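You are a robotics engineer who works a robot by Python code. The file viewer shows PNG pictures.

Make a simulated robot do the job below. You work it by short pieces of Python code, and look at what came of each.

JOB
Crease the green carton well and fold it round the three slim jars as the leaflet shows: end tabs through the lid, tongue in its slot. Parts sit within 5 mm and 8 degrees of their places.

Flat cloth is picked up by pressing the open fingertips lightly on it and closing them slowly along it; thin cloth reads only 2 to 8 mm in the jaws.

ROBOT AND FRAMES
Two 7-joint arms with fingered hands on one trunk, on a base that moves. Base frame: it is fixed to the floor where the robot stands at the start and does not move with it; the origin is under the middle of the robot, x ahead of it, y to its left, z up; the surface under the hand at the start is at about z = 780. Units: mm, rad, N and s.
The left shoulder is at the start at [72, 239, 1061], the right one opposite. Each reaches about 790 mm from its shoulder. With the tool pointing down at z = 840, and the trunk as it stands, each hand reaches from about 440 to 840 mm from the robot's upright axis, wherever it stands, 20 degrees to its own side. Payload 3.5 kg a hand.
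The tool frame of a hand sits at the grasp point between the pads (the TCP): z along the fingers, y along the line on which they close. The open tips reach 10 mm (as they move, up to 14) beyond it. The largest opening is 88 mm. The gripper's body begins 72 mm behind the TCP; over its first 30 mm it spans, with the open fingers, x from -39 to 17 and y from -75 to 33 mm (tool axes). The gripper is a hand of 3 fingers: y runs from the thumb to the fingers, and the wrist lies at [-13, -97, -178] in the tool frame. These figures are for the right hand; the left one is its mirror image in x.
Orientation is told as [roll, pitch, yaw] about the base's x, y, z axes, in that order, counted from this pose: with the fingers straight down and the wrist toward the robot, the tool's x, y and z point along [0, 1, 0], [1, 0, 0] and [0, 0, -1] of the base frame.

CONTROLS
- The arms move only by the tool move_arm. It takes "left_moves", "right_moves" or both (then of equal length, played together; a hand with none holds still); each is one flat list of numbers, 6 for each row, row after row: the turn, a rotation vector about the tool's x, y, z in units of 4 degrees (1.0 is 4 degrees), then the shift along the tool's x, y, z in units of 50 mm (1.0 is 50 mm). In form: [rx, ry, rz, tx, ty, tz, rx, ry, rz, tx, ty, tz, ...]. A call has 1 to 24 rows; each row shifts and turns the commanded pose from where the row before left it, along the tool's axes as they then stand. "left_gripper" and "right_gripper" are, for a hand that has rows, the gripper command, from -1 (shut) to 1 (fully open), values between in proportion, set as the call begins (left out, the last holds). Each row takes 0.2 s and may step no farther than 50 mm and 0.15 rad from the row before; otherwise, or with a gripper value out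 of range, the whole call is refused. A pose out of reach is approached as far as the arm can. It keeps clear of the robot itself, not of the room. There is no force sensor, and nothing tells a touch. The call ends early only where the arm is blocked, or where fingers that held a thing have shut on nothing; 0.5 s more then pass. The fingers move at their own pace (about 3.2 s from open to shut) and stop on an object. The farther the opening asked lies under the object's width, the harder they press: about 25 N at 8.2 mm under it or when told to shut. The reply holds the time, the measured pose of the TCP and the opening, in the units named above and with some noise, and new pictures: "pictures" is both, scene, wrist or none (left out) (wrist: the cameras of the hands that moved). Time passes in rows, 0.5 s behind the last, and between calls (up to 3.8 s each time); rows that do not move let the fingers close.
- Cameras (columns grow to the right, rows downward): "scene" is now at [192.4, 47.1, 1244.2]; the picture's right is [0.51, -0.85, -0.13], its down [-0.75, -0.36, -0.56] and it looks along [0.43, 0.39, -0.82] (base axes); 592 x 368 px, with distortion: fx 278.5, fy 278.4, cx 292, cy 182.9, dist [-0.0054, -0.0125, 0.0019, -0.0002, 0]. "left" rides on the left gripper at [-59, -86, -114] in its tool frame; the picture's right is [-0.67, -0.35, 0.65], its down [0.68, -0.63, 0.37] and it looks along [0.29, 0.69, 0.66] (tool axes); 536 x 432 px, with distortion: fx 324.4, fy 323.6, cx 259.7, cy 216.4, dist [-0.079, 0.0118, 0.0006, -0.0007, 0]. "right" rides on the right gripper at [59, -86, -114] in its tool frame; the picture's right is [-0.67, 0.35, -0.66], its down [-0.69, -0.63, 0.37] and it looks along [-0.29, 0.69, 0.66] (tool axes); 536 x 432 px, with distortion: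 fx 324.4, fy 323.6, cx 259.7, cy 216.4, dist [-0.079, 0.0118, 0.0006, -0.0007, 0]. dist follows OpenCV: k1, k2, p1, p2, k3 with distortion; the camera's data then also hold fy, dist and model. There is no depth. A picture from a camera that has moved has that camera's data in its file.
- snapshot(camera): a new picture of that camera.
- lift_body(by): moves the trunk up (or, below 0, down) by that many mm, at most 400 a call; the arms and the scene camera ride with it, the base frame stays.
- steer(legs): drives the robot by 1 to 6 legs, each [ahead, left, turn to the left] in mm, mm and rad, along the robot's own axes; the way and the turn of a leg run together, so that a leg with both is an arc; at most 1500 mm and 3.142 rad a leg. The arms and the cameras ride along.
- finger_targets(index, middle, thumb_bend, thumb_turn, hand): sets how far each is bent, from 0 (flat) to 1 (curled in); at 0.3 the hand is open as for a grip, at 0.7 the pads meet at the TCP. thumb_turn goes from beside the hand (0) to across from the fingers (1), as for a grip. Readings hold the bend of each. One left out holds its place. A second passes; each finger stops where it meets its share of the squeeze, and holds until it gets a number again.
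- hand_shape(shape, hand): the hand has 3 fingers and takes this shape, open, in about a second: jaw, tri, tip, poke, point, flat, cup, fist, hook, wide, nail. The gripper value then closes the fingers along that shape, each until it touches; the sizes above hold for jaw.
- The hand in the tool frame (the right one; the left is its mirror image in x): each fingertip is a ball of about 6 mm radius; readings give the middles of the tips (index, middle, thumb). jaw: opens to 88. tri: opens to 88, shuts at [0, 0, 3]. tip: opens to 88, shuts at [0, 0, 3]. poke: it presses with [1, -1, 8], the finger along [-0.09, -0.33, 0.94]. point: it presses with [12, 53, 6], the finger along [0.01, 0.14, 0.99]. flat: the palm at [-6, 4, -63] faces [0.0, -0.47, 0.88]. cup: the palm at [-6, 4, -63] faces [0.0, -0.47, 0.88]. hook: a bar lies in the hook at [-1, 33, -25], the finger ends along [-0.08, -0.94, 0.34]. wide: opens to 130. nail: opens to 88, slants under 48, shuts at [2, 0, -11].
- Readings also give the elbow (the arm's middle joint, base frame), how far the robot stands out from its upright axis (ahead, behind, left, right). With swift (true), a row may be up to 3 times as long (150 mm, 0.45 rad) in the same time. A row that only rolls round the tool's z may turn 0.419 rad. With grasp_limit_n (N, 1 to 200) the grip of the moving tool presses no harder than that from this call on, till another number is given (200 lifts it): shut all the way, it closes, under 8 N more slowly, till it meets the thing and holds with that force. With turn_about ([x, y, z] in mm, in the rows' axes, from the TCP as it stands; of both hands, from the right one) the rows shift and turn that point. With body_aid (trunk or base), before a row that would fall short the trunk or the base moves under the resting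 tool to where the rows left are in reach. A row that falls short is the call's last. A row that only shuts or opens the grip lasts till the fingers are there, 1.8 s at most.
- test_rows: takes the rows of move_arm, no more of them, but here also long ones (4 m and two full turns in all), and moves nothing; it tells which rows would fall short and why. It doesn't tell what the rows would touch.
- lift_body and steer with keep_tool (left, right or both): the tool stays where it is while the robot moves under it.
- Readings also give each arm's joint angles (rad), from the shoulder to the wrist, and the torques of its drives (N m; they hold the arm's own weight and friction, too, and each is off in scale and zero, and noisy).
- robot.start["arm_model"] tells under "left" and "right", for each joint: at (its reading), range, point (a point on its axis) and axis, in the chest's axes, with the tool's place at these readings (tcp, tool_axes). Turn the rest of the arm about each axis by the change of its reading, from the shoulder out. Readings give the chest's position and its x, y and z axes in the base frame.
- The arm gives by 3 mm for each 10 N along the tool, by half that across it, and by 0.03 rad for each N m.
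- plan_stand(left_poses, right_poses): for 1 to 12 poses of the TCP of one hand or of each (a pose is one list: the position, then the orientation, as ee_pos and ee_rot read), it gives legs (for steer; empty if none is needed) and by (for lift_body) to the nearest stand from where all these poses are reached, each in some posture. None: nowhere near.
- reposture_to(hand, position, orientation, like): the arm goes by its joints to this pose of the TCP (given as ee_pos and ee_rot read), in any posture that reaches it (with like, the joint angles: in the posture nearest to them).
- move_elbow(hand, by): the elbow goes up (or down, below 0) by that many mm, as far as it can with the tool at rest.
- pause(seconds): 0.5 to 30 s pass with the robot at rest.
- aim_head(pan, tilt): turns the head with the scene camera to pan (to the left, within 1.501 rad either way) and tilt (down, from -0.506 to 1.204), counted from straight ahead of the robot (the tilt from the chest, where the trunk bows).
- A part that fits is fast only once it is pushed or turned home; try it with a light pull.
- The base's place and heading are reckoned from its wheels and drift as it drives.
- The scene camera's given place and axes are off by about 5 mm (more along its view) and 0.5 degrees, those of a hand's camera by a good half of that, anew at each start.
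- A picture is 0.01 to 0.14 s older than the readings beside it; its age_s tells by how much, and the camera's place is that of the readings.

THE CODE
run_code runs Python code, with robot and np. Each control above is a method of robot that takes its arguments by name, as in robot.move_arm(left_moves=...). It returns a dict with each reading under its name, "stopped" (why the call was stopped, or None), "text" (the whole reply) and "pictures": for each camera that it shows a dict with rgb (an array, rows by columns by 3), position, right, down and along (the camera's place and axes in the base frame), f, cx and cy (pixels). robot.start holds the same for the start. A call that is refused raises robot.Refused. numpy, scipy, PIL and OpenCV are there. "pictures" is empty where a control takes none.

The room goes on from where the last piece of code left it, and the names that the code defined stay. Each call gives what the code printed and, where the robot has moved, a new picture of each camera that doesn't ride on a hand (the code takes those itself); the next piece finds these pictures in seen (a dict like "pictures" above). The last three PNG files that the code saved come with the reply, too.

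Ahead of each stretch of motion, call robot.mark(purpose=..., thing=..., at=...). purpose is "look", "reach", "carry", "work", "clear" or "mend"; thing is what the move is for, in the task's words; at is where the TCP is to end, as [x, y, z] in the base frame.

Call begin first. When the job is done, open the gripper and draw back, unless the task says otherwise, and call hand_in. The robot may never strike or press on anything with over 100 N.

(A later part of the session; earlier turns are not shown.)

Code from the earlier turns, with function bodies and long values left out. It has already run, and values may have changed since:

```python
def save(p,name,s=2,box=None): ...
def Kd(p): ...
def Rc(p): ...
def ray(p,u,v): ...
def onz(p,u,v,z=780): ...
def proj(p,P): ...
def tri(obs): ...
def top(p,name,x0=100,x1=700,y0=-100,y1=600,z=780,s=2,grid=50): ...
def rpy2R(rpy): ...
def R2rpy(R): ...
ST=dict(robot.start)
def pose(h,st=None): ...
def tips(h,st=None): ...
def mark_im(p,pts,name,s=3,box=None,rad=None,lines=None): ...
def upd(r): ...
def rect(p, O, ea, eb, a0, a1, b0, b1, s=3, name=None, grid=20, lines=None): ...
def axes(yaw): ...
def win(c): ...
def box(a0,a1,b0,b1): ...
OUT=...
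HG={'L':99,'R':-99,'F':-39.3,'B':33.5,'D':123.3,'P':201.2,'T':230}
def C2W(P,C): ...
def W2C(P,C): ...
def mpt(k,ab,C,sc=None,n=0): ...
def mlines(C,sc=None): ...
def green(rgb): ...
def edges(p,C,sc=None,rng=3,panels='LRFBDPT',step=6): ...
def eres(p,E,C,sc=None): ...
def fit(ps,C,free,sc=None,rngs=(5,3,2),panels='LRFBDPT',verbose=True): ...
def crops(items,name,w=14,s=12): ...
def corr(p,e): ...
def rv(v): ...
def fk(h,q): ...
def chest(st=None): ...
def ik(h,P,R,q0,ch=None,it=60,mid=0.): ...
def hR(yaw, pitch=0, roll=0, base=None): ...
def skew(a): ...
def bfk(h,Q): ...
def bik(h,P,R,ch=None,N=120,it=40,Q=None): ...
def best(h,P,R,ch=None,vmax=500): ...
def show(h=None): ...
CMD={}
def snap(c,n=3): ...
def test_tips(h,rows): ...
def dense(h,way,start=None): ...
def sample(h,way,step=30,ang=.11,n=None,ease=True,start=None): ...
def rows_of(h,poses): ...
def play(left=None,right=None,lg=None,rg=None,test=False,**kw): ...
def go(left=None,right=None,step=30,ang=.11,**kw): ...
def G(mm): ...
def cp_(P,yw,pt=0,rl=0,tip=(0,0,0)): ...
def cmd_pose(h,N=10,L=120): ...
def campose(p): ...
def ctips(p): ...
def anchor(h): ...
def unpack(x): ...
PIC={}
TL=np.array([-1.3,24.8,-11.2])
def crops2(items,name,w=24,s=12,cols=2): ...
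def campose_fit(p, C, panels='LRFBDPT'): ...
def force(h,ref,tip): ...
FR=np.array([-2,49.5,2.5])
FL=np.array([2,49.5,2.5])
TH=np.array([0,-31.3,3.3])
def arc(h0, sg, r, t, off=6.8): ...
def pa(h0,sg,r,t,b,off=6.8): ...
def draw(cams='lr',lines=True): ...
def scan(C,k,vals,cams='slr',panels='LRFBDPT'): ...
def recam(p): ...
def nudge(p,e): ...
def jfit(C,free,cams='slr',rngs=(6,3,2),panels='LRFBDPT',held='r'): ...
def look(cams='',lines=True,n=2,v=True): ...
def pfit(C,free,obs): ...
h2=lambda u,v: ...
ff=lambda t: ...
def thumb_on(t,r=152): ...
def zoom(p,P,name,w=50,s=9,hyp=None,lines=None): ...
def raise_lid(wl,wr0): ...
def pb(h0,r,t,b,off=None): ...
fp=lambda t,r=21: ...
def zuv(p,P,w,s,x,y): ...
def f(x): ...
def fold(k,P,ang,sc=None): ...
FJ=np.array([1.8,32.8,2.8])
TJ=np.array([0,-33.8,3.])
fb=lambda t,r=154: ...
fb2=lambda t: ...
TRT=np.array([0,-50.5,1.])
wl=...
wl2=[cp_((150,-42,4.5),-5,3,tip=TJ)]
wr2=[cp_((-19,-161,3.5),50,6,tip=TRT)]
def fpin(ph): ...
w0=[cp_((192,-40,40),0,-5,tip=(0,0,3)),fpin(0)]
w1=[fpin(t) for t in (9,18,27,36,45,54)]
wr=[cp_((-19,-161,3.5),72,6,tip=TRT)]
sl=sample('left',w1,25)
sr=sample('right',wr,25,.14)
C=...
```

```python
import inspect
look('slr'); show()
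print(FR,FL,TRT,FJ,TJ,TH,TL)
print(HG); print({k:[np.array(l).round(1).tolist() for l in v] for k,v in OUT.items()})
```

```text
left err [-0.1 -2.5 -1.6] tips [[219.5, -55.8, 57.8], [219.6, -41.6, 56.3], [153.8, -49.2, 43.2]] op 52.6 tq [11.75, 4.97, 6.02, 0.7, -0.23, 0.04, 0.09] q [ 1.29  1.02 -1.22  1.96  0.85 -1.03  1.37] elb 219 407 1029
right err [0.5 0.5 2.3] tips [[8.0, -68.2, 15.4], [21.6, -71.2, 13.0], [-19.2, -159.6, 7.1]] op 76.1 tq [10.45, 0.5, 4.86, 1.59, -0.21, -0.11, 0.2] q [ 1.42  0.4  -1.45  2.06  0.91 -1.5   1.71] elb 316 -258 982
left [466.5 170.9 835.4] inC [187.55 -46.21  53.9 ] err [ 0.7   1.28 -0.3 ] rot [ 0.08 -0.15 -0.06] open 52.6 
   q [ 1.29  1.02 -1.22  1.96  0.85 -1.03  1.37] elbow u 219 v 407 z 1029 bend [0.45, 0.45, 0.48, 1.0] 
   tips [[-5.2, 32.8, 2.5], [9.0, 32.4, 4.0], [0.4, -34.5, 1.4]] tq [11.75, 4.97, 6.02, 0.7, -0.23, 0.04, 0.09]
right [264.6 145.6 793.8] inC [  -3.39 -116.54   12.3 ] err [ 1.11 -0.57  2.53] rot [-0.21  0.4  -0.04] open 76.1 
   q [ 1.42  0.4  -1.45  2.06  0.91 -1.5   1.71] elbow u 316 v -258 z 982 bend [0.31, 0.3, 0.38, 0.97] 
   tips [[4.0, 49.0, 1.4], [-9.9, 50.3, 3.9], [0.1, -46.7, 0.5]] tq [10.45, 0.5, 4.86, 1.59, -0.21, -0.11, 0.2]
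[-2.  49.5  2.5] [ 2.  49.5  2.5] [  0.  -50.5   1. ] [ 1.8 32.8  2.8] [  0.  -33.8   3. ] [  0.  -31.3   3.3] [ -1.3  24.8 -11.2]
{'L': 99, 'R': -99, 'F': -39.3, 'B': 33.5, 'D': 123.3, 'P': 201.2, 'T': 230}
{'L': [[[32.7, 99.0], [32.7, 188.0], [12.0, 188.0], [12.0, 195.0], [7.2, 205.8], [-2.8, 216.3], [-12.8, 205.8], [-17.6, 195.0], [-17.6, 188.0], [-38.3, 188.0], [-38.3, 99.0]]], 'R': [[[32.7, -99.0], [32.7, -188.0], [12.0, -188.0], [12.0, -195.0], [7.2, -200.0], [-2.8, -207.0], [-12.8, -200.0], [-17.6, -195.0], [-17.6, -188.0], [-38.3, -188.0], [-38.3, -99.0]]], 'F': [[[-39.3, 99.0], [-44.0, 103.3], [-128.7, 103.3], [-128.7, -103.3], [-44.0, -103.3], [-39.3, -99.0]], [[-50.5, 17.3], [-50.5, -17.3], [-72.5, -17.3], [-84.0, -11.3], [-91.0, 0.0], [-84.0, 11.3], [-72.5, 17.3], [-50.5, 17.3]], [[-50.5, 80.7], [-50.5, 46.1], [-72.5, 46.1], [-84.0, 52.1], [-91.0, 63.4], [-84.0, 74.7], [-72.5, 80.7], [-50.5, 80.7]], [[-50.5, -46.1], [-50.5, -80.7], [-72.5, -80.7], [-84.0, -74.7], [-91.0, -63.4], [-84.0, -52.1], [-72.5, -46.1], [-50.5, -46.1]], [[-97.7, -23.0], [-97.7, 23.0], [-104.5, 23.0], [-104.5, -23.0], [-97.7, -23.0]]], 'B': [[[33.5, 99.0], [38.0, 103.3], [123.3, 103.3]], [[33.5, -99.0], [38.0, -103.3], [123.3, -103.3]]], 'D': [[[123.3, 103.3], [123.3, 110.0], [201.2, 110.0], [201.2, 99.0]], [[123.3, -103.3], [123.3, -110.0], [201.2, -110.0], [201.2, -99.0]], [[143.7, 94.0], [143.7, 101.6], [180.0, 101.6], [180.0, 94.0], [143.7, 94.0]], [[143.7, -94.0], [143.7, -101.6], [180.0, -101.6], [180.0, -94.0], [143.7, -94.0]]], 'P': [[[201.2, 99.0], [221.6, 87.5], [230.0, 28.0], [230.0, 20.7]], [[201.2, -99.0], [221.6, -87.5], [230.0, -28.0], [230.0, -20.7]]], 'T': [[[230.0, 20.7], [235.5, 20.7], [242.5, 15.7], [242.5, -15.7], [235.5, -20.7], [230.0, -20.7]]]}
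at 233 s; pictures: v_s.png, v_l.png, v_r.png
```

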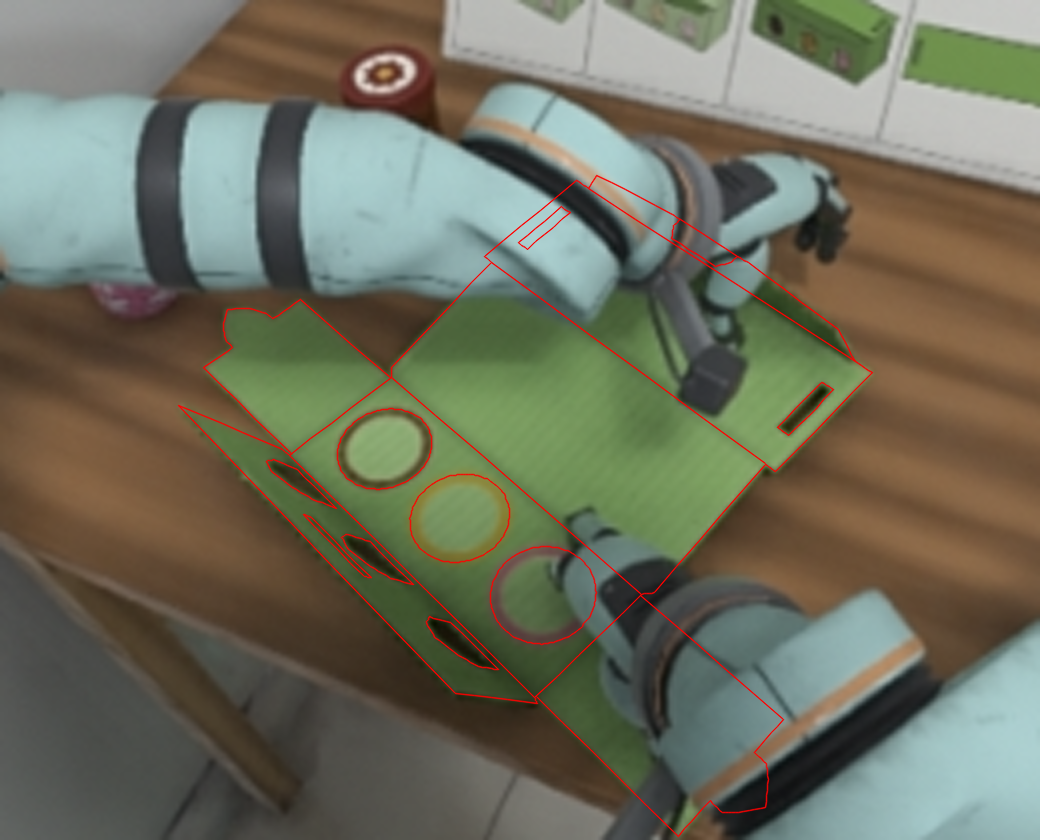

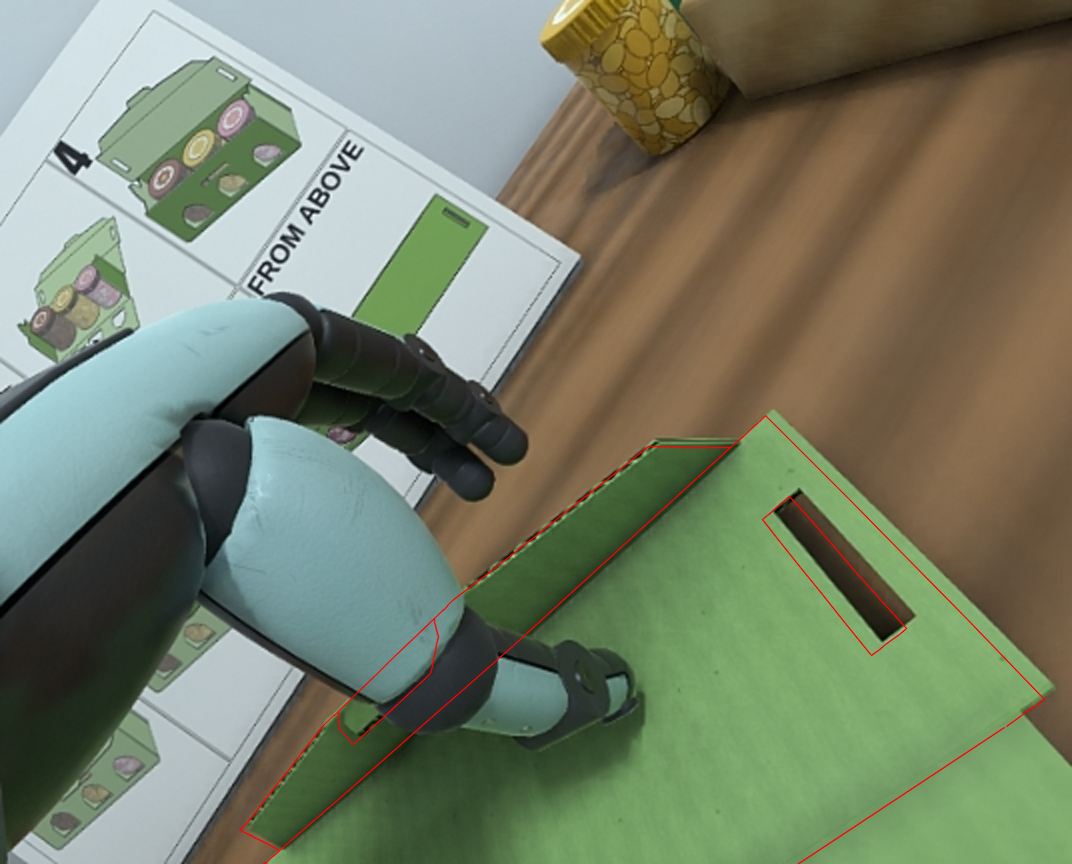

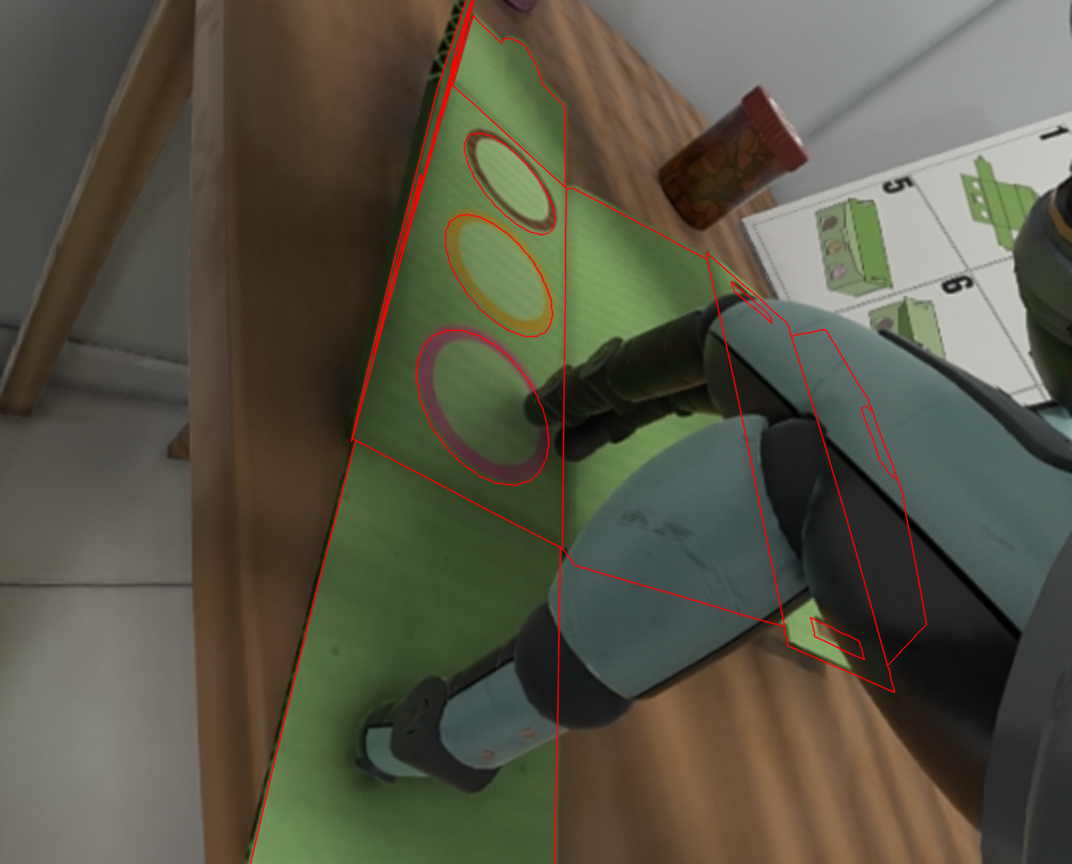

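```python
C=jfit(C,['x','y','yaw','B','D','F','P'],'slr')
bL=-18
wl=[cp_((216,-30,48),-5,-6,tip=FJ),cp_((213,bL,24),-10,-22,tip=FJ),cp_((207,bL,12),-10,-26,tip=FJ),cp_((191,bL,12),-10,-26,tip=FJ)]
for w in wl: print(W2C(w[0]+w[1]@TJ,C))
go(wl,test=True)
sw=[cp_(pb(119.7,np.interp(t,[10,60],[72,66]),t,bL),np.interp(t,[15,60],[-10,0]),-26,tip=FJ) for t in range(15,131,5)]
go(wl+sw,test=True)
print(W2C(CMD['right'][0]+CMD['right'][1]@TRT,C))
wr=[cp_((25,-66,16),68,-1,-3,tip=FR),cp_((45,-64,14),64,-10,-8,tip=FR),cp_((45,-64,2.5),64,-11,-8,tip=FR)]
for w in wr: print(W2C(w[0]+w[1]@TRT,C), W2C(w[0]+w[1]@np.array([4,49,1.4]),C),W2C(w[0]+w[1]@np.array([-9.9,50.3,3.9]),C))
go(None,wr,test=True)
print(robot.start['arm_model']['left'])
```

```text
jfit {'x': 294.28, 'y': 258.45, 'yaw': -13.11, 'B': 15.46, 'D': -12.04, 'F': 65.87, 'P': 94.81}
    s [-0.11 -0.08  0.13 -0.01 -0.01  0.  ] {'L': 31, 'R': 12, 'F': 62, 'B': 19, 'D': 14, 'P': 9} rms 0.26
    l [-0.04  1.04 -1.85  0.01  0.07 -0.11] {'D': 20, 'P': 10, 'T': 1} rms 0.64
    r [ 0.79 -0.36 -1.18  0.01  0.12 -0.03] {'L': 22, 'R': 17, 'F': 15, 'B': 12, 'D': 13} rms 0.37
[149.84 -26.02  54.76]
[151.8   -9.04  48.76]
[147.65  -9.36  41.02]
[131.65  -9.36  41.02]
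9 rows: ['every row is in reach']
13 rows: ['every row is in reach']
[ -20.66 -163.79    3.5 ]
[ -14.45 -157.87   19.14] [ 19.21 -64.18  16.79] [ 32.67 -68.26  15.  ]
[  -2.19 -150.26   32.38] [ 39.38 -61.59  14.32] [ 52.46 -67.03  13.6 ]
[  -2.26 -149.85   22.57] [ 39.39 -61.58   2.83] [ 52.45 -67.06   2.09]
5 rows: ['every row is in reach']
{'at': [-0.81856, 1.3371, 1.76366, 2.28132, 2.42496, -1.8326, 0.99135], 'range': [[-1.15192, 2.96706], [-0.40143, 2.56563], [-2.56563, 2.56563], [0.03491, 2.51327], [-2.86234, 2.86234], [-2.86234, 2.86234], [-3.00197, 3.00197]], 'point': [[37.0, 171.4, 0.9], [22.5, 236.9, 7.0], [-11.1, 320.5, 0.0], [-75.5, 523.2, 7.9], [-18.7, 511.5, 84.4], [99.7, 433.1, 217.1], [142.9, 433.2, 183.1]], 'axis': [[0.0011, -0.9549, -0.2969], [0.6849, 0.2171, -0.6956], [0.3716, -0.9252, 0.0772], [0.7923, 0.2727, -0.5458], [-0.6092, 0.4033, -0.6828], [-0.8413, -0.4731, -0.2614], [-0.7859, -0.0012, 0.6183]], 'slides': [False, False, False, False, False, False, False], 'tcp': [238.8, 420.7, 69.9], 'tool_axes': [[0.0004, 1.0, 0.0025], [0.9668, -0.001, 0.2555], [0.2555, 0.0023, -0.9668]]}
at 235 s; pictures: scene
```

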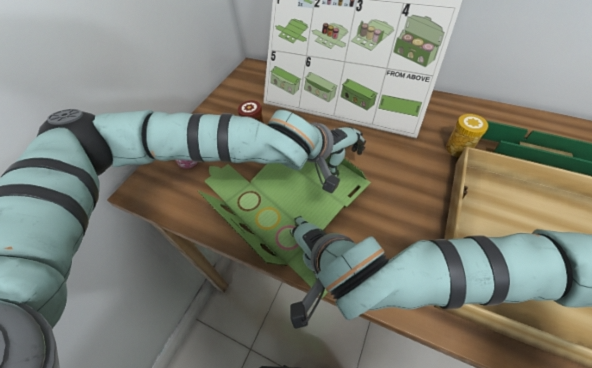

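```python
robot.mark(purpose='reach',thing='lid of the green carton',at=wl[-1][0].round().tolist())
L=sample('left',wl,22,.09)
Rr=[CMD['right']]*(len(L)-1)+sample('right',wr[:2],16,.08)
Rr+=sample('right',[wr[2]],5,.08,start=wr[1])
play(L,Rr)
look('slr')
```

```text
left err [-2.7 -2.1 -0.2] tips [[188.3, -26.8, 10.4], [188.7, -12.9, 10.9], [128.2, -10.9, 42.4]] op 53.4 tq [14.23, 4.2, 5.92, -0.64, 0.04, -0.02, 0.03] q [ 1.57  0.86 -1.41  1.46  1.89 -1.39  0.74] elb 271 349 1077
right err [0.6 2.4 3. ] tips [[40.1, -59.0, 6.6], [53.1, -64.5, 6.8], [-1.3, -146.7, 24.1]] op 80.8 tq [9.91, 0.03, 4.09, 0.49, 0.39, 0.29, 0.07] q [ 1.6   0.26 -1.42  1.79  1.37 -1.72  1.74] elb 322 -201 1028
at 240 s; pictures: scene, v_s.png, v_l.png, v_r.png
```

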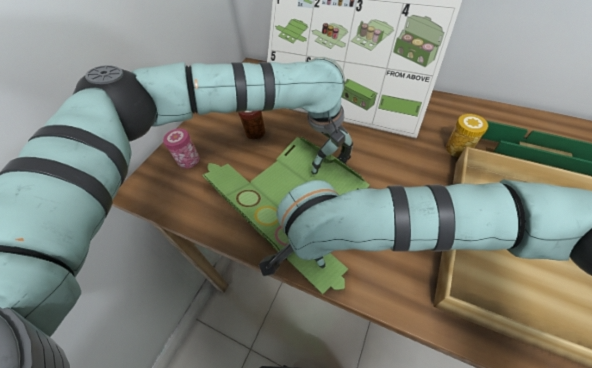

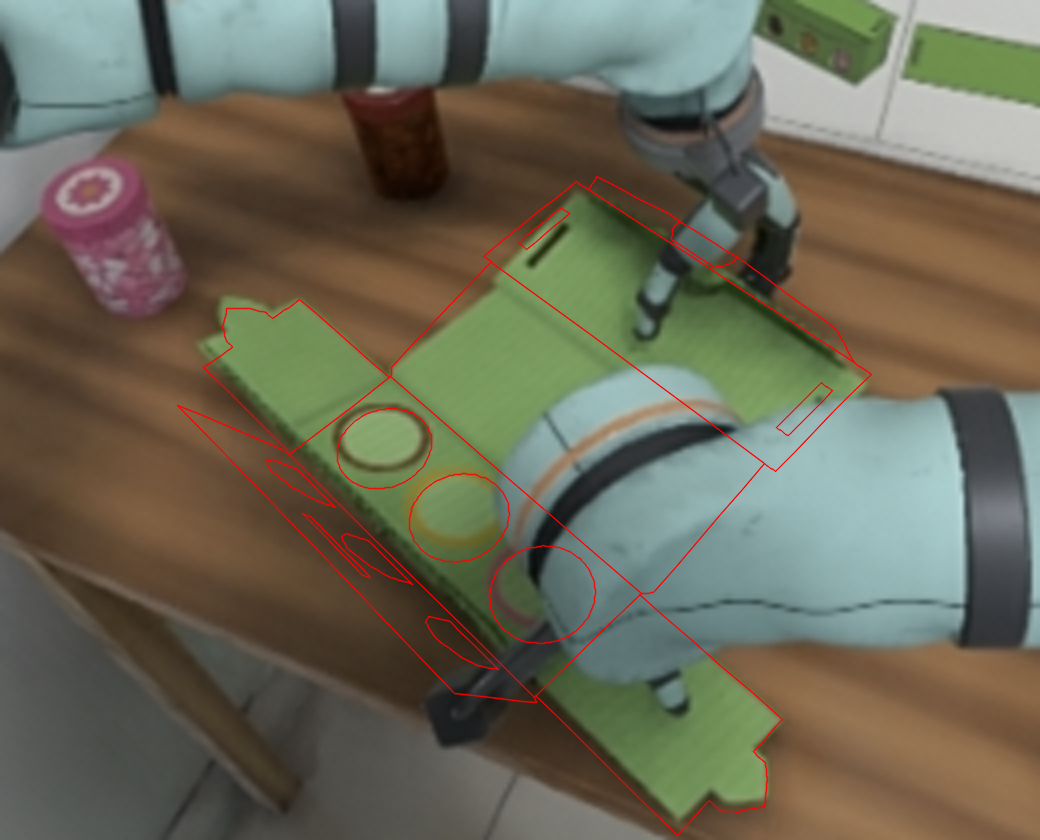

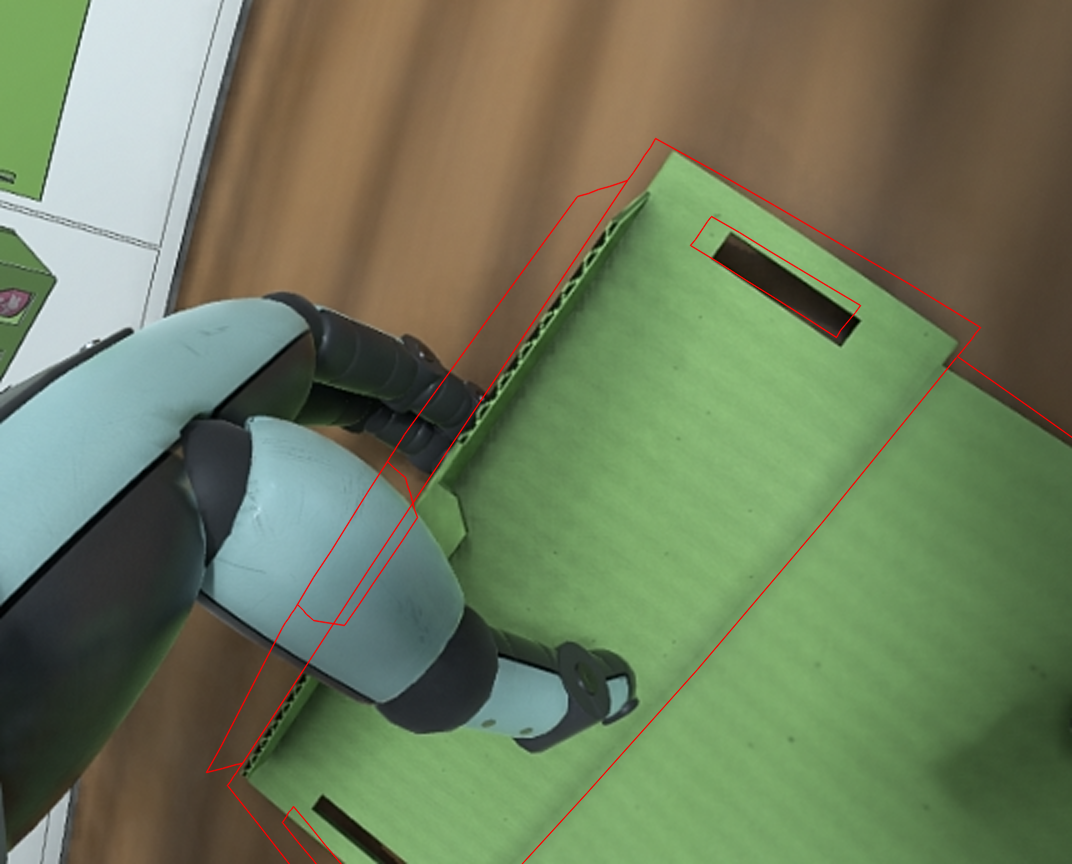

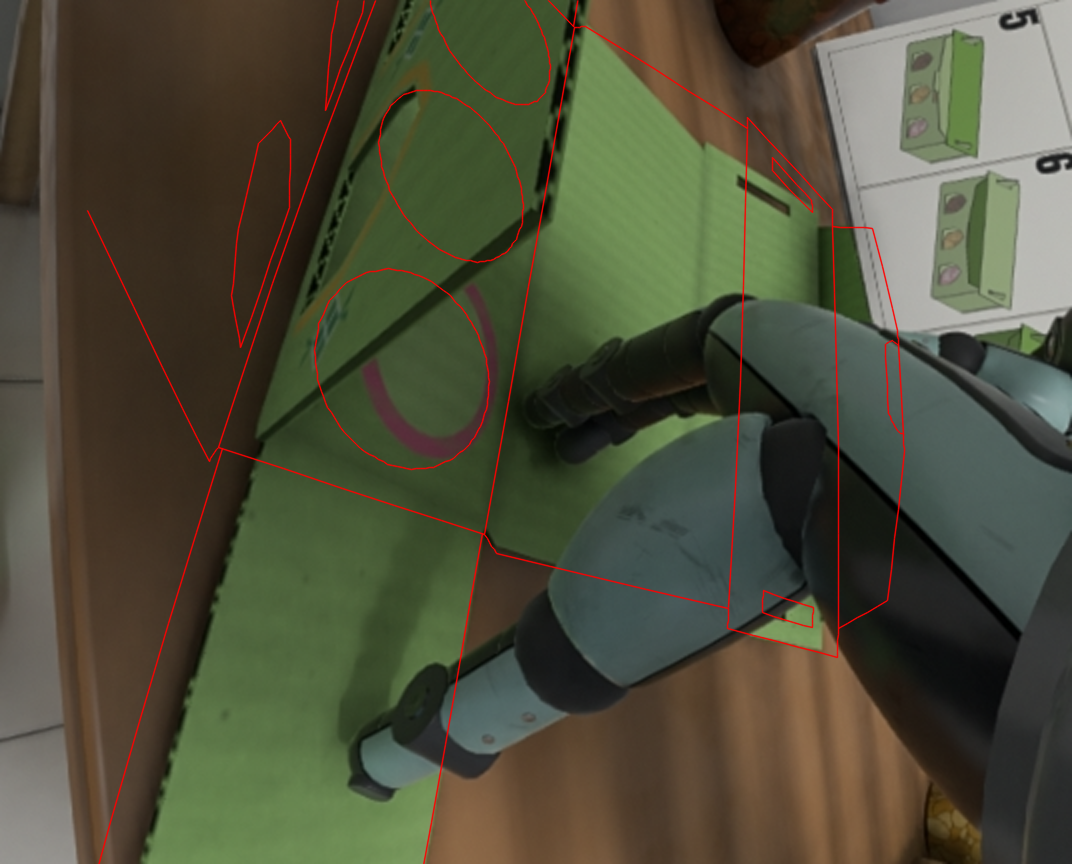

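```python
C1=dict(C,D=13,K=20,B=0)
print(W2C(mpt('D',[(123.3,0),(201.2,0)],C1),C1),W2C(mpt('F',[(-39.3,0),(-128.7,0)],C1),C1))
```

```text
[[119.7    0.     0.  ]
 [193.38  -0.    17.01]] [[-33.89   0.    24.17]
 [-40.15  -0.   110.73]]
at 240 s; pictures: none, as the robot has not moved
```

```python
C1=scan(C1,'K',np.arange(10,35,1.),'sr','LRF')
C1=scan(C1,'D',np.arange(5,25,1.),'slr','DP')
C1=jfit(C1,['x','y','yaw','K','D','F','P','L','R'],'slr')
C=C1; draw('slr')
```

```text
scan K 12.0 181 74
scan D 18.0 96 61
jfit {'x': 294.81, 'y': 259.76, 'yaw': -13.55, 'K': 17.32, 'D': 15.55, 'F': 62.36, 'P': 98.44, 'L': -1.26, 'R': -0.76}
    s [-0.1   0.12  0.11 -0.01 -0.    0.02] {'L': 33, 'R': 26, 'F': 77, 'B': 12, 'D': 16, 'P': 17} rms 0.55
    l [-0.58  0.46 -2.16 -0.11  0.02 -0.2 ] {'B': 4, 'D': 30, 'P': 5} rms 0.72
    r [ 2.57 -2.84 -3.89  0.96  0.13 -0.16] {'R': 20, 'F': 2, 'B': 15, 'D': 20, 'P': 10} rms 0.64
at 240 s; pictures: v_s.png, v_l.png, v_r.png
```

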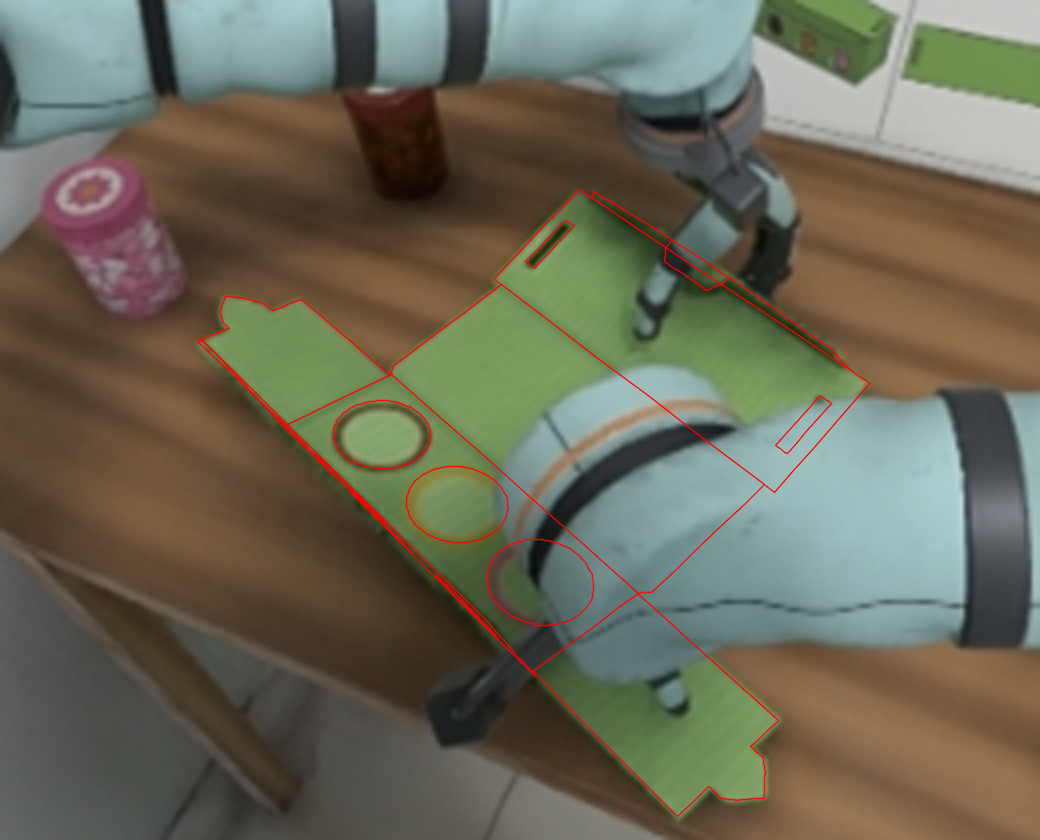

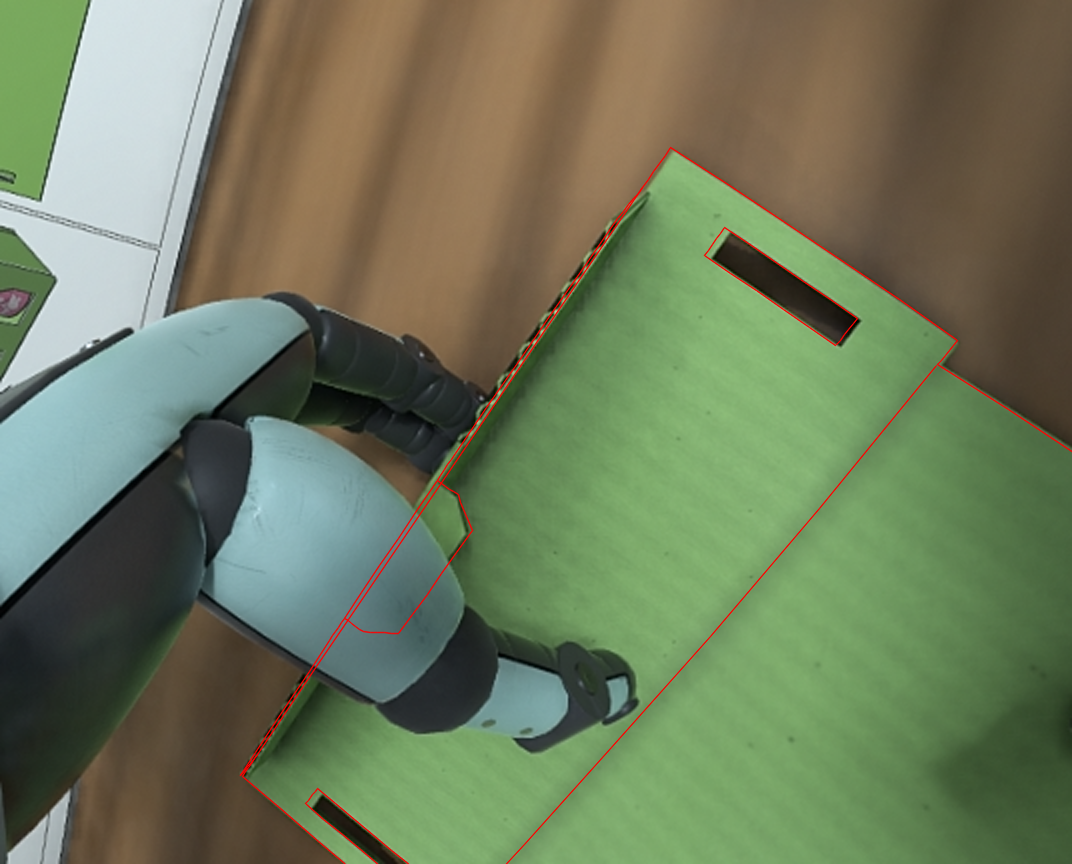

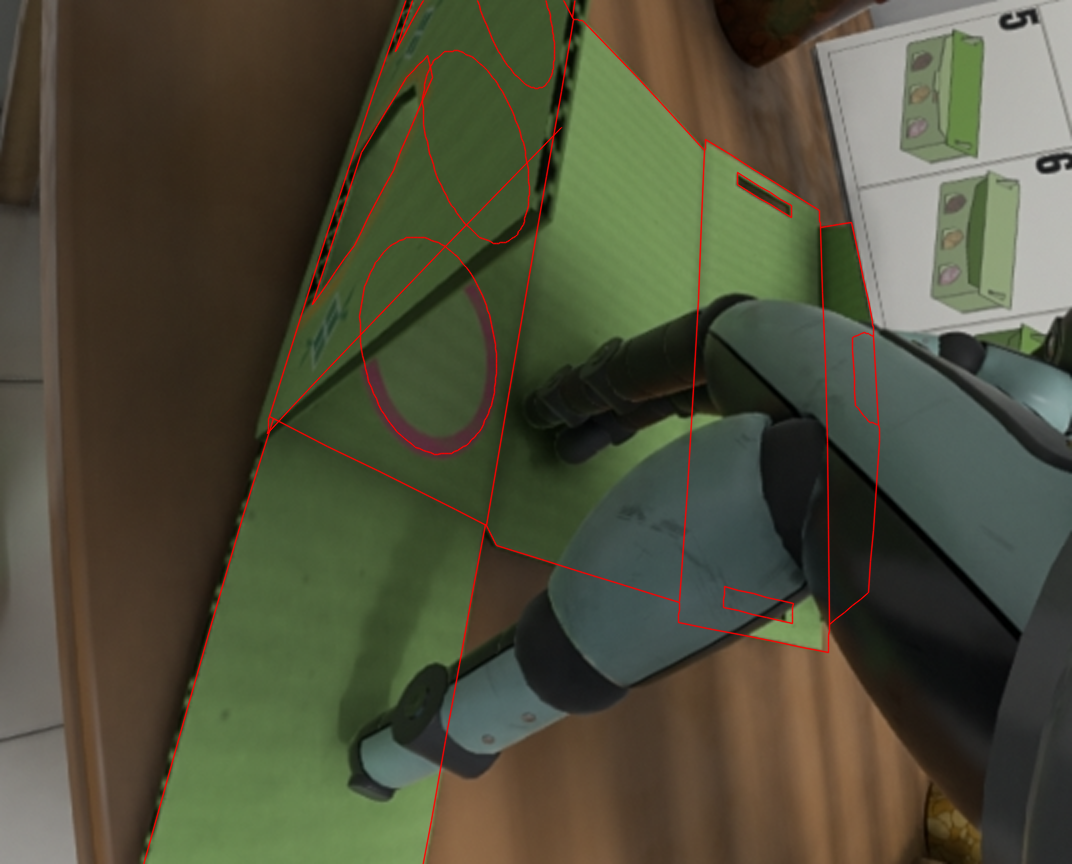

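```python
C=jfit(dict(C,F=70,K=16),['x','y','yaw','K','D','F','P','L','R'],'slr')
def parts(h,w):
    P,R=w; s=1 if h=='right' else -1
    pts={'wrist':(-13,-97,-178),'cam':(59,-86,-114),'palm':(-10,-20,-87),'knuck':(-2,40,-70),'ring':(-13,-70,-145)}
    return {k:W2C(P+R@(np.array(v)*[s,1,1]),C).round(0) for k,v in pts.items()}
print(parts('right',CMD['right']))
def lidp(t,b=bL): return cp_(pb(119.7,np.interp(t,[15,70],[71.5,66]),t,b),np.interp(t,[15,90],[-10,0]),-26,tip=FJ)
for t in (90,110,130,137): print(t,parts('left',lidp(t)))
```

```text
jfit {'x': 294.91, 'y': 259.57, 'yaw': -13.46, 'K': 15.94, 'D': 15.91, 'F': 65.59, 'P': 98.27, 'L': -0.41, 'R': -0.58}
    s [-0.04  0.06  0.31 -0.01 -0.01  0.01] {'L': 33, 'R': 25, 'F': 44, 'B': 12, 'D': 16, 'P': 16} rms 0.59
    l [-0.6   0.53 -1.91 -0.12  0.01 -0.13] {'B': 4, 'D': 30, 'P': 6} rms 0.74
    r [ 0.97 -1.1  -1.93  0.22  0.01 -0.19] {'R': 17, 'F': 4, 'B': 15, 'D': 19, 'P': 10} rms 0.61
{'wrist': array([ -18., -156.,  207.]), 'cam': array([ -75., -130.,  133.]), 'palm': array([  17., -108.,  104.]), 'knuck': array([ 38., -56.,  75.]), 'ring': array([  -5., -140.,  170.])}
90 {'wrist': array([ 90.,  -7., 285.]), 'cam': array([ 72., -79., 223.]), 'palm': array([119., -10., 170.]), 'knuck': array([166., -18., 128.]), 'ring': array([100.,  -7., 244.])}
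110 {'wrist': array([ 67.,  -7., 284.]), 'cam': array([ 49., -79., 222.]), 'palm': array([ 96., -10., 168.]), 'knuck': array([143., -18., 127.]), 'ring': array([ 77.,  -7., 243.])}
130 {'wrist': array([ 46.,  -7., 275.]), 'cam': array([ 28., -79., 213.]), 'palm': array([ 76., -10., 160.]), 'knuck': array([122., -18., 118.]), 'ring': array([ 56.,  -7., 234.])}
137 {'wrist': array([ 40.,  -7., 271.]), 'cam': array([ 22., -79., 208.]), 'palm': array([ 69., -10., 155.]), 'knuck': array([116., -18., 114.]), 'ring': array([ 50.,  -7., 229.])}
at 240 s; pictures: none, as the robot has not moved
```

```python
def lidp(t,b=bL): return cp_(pb(119.7,np.interp(t,[15,70],[71.5,66]),t,b),np.interp(t,[15,90],[-10,-3]),-26,np.interp(t,[30,115],[0,-13]),tip=FJ)
print(parts('left',lidp(130)))
sw=[lidp(t) for t in range(20,121,5)]
if go(sw,step=10,test=True):
    robot.mark(purpose='work',thing='lid of the green carton',at=sw[-1][0].round().tolist())
    go(sw,step=10)
    C['D']=120; look('slr')
```

```text
{'wrist': array([ 49.,  44., 267.]), 'cam': array([ 27., -39., 223.]), 'palm': array([ 77.,  14., 155.]), 'knuck': array([123.,  -6., 117.]), 'ring': array([ 59.,  34., 227.])}
14 rows: ['every row is in reach']
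left err [-1.6 -2.7  1.1] tips [[92.9, -27.5, 62.4], [93.3, -12.6, 59.8], [31.5, -12.0, 92.3]] op 54.3 tq [11.78, 4.41, 5.55, -0.74, 0.17, -0.11, 0.01] q [ 1.51  1.23 -1.33  1.87  2.08 -1.32  0.83] elb 198 435 1106
right err [0.3 1.7 2.5] tips [[39.9, -60.8, 6.2], [51.6, -65.9, 7.1], [-1.2, -148.7, 23.6]] op 81.2 tq [9.83, 0.0, 4.48, 0.4, 0.14, 0.47, 0.15] q [ 1.6   0.26 -1.42  1.79  1.37 -1.73  1.74] elb 321 -198 1028
at 246 s; pictures: scene, v_s.png, v_l.png, v_r.png
```

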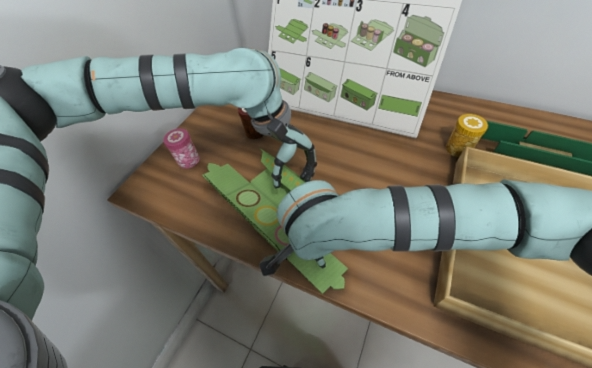

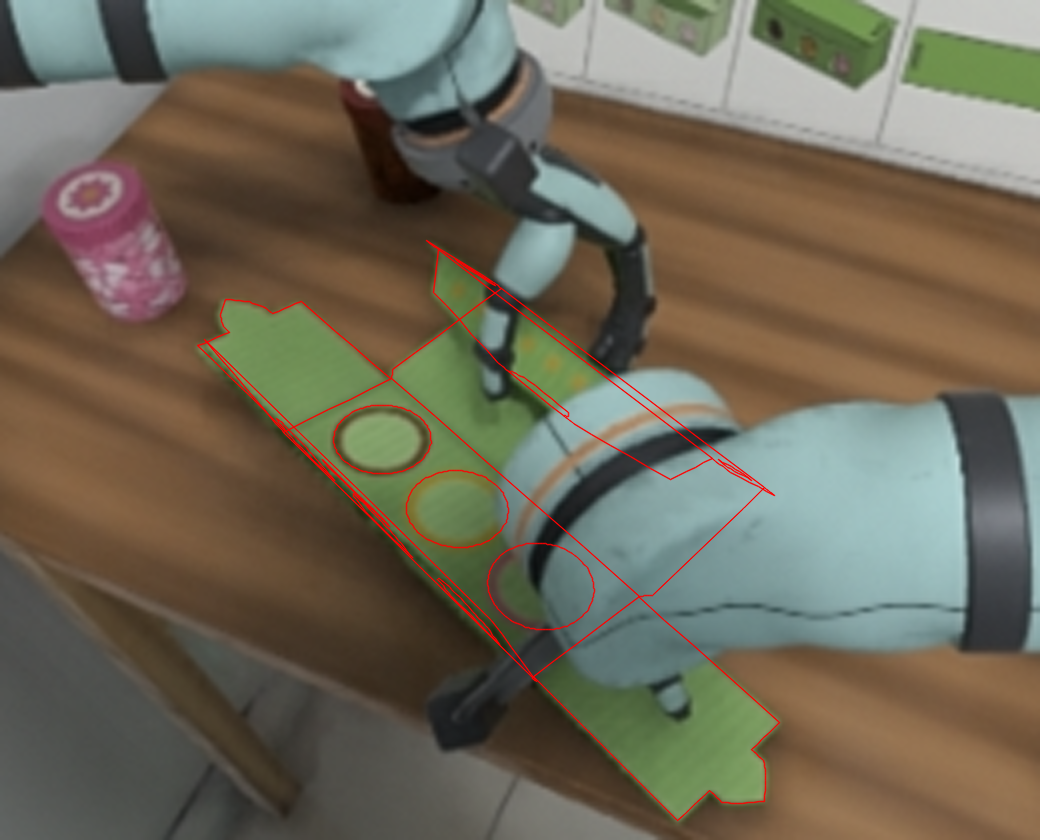

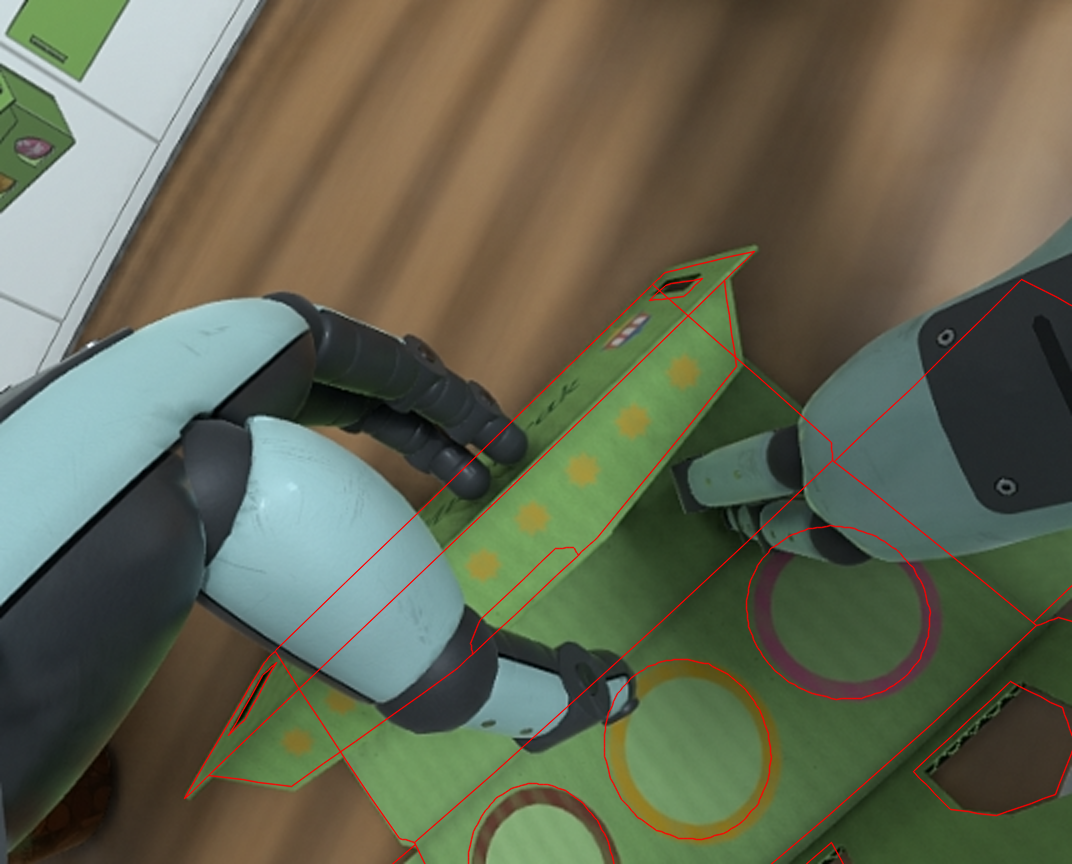

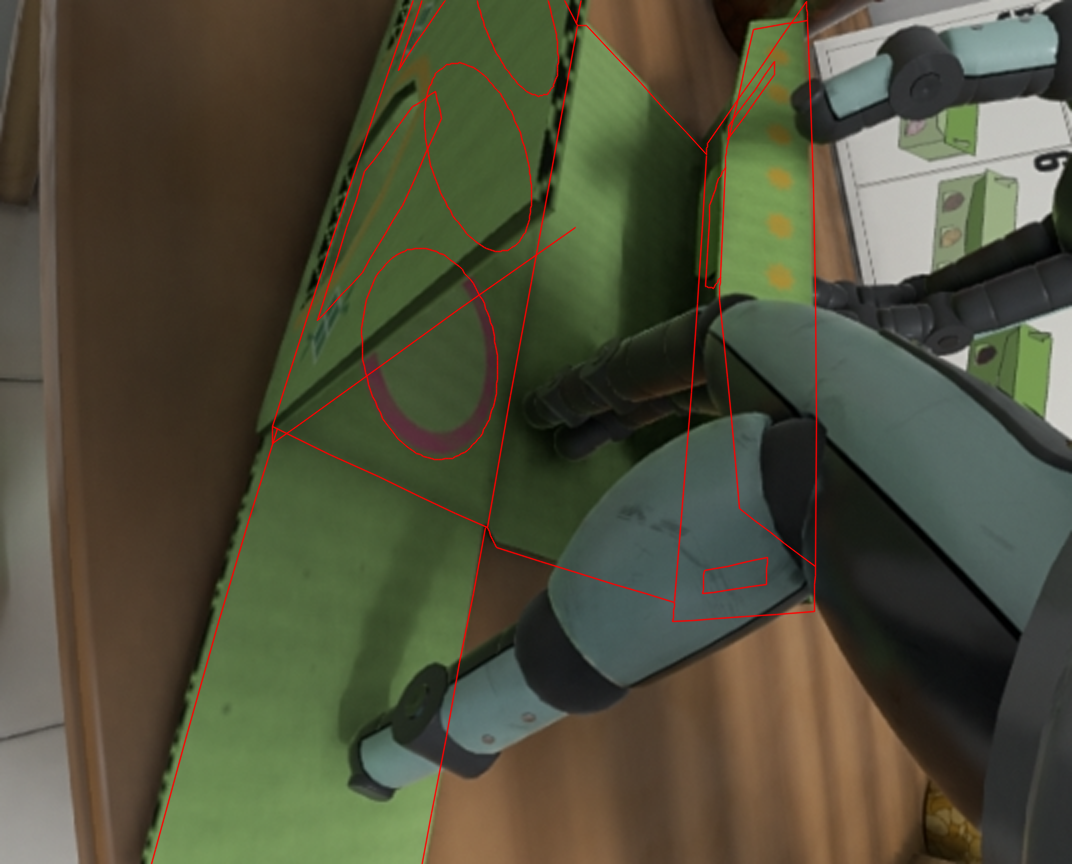

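```python
C=jfit(dict(C,P=95,F=64),['x','y','yaw','K','D','F','P','T'],'slr',held='lr')
for c in 'lr':
    P,R=campose(PIC[c]); print(W2C(P+np.array(PIC[c]['st'][PIC[c]['cam']+'_fingertips'])@R.T,C).round(1))
print(ST['left_fingertips'], pb(119.7,66,120,bL))
draw('l')
```

```text
jfit {'x': 294.77, 'y': 259.42, 'yaw': -13.6, 'K': 16.21, 'D': 120.96, 'F': 63.74, 'P': 96.0, 'T': 99.37}
    s [-0.1   0.03  0.02 -0.    0.01  0.  ] {'L': 33, 'R': 26, 'F': 83, 'B': 8, 'D': 15, 'P': 7} rms 0.57
    l [-0.27  1.31 -2.22 -0.03 -0.08 -0.37] {'F': 7, 'B': 9, 'D': 23, 'P': 6} rms 0.84
    r [ 1.11 -2.44 -1.39  0.26  0.07  0.15] {'R': 18, 'F': 2, 'B': 15, 'D': 6, 'P': 9} rms 0.72
[[ 93.1 -27.1  62.4]
 [ 93.4 -12.2  59.8]
 [ 31.7 -11.7  92.3]]
[[  40.2  -60.5    6.2]
 [  51.8  -65.6    7.1]
 [  -0.7 -148.5   23.6]]
[[-4.8, 34.5, 3.5], [10.3, 33.8, 3.0], [0.4, -35.3, 2.0]] (np.float64(93.59356221412415), -18, np.float64(61.13767664977295))
at 246 s; pictures: v_l.png
```

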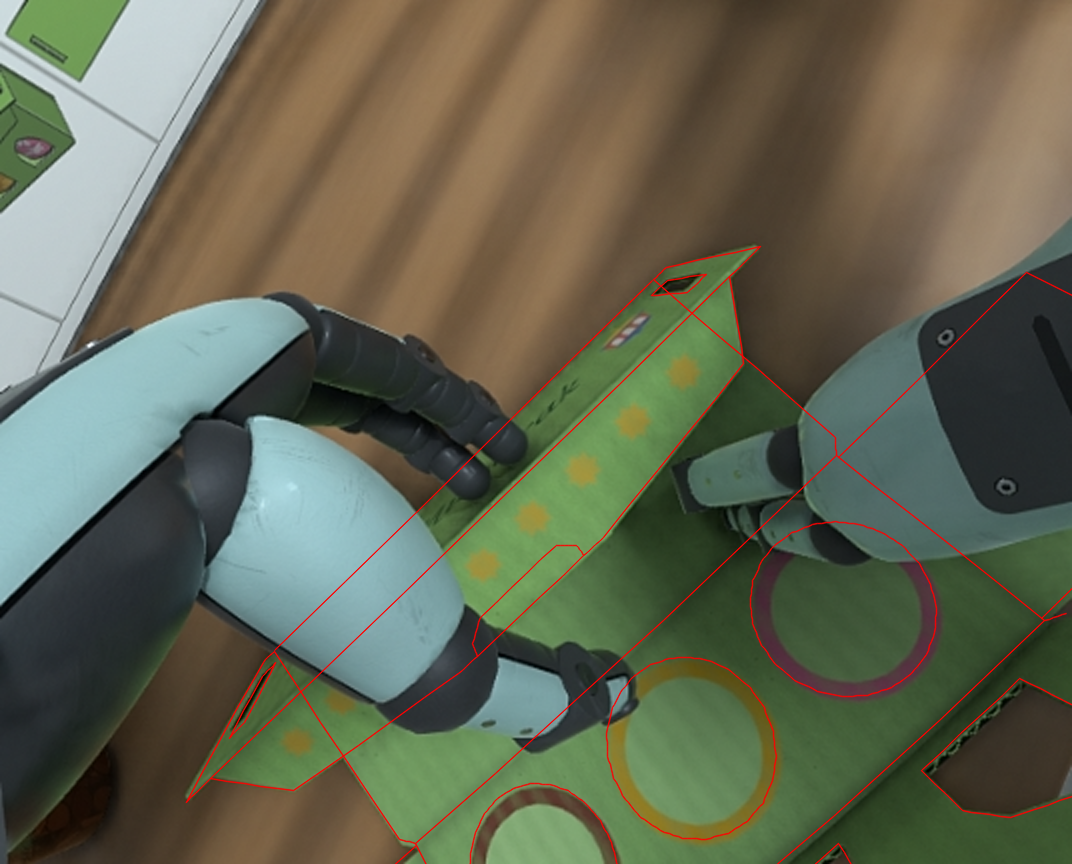

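```python
sw=[lidp(t) for t in (124,128,132)]
robot.mark(purpose='work',thing='lid of the green carton',at=sw[-1][0].round().tolist())
go(sw,step=6)
C['D']=133; look('')
C=jfit(dict(C,P=105),['x','y','yaw','K','D','F','P'],'slr',held='lr'); draw('slr')
```

```text
left err [ 3.1 -2.6  5.2] tips [[86.1, -27.2, 60.6], [88.3, -13.7, 57.6], [24.1, -12.0, 89.3]] op 55.7 tq [4.92, 3.58, 0.55, 2.21, 1.03, -1.19, 0.03] q [ 1.52  1.27 -1.36  1.91  2.05 -1.27  0.82] elb 193 439 1108
right err [0.3 0.4 2.7] tips [[40.0, -61.7, 6.5], [52.6, -66.9, 5.1], [-0.5, -149.9, 23.7]] op 81.6 tq [10.23, 1.56, 4.44, -1.54, 0.04, 0.22, 0.44] q [ 1.61  0.26 -1.43  1.79  1.37 -1.73  1.74] elb 323 -200 1027
jfit {'x': 294.29, 'y': 258.89, 'yaw': -13.49, 'K': 16.66, 'D': 125.35, 'F': 63.17, 'P': 92.28}
    s [-0.14 -0.18 -0.01 -0.02  0.01  0.02] {'L': 33, 'R': 26, 'F': 79, 'B': 8, 'D': 14, 'P': 6} rms 0.62
    l [-0.31  1.09 -2.65  0.06 -0.19 -0.25] {'L': 1, 'R': 1, 'F': 10, 'B': 8, 'D': 26, 'P': 7} rms 0.82
    r [ 2.33  0.19 -2.12  0.7   0.08 -1.61] {'R': 18, 'F': 6, 'B': 14, 'D': 10} rms 1.72
at 247 s; pictures: scene, v_s.png, v_l.png, v_r.png
```

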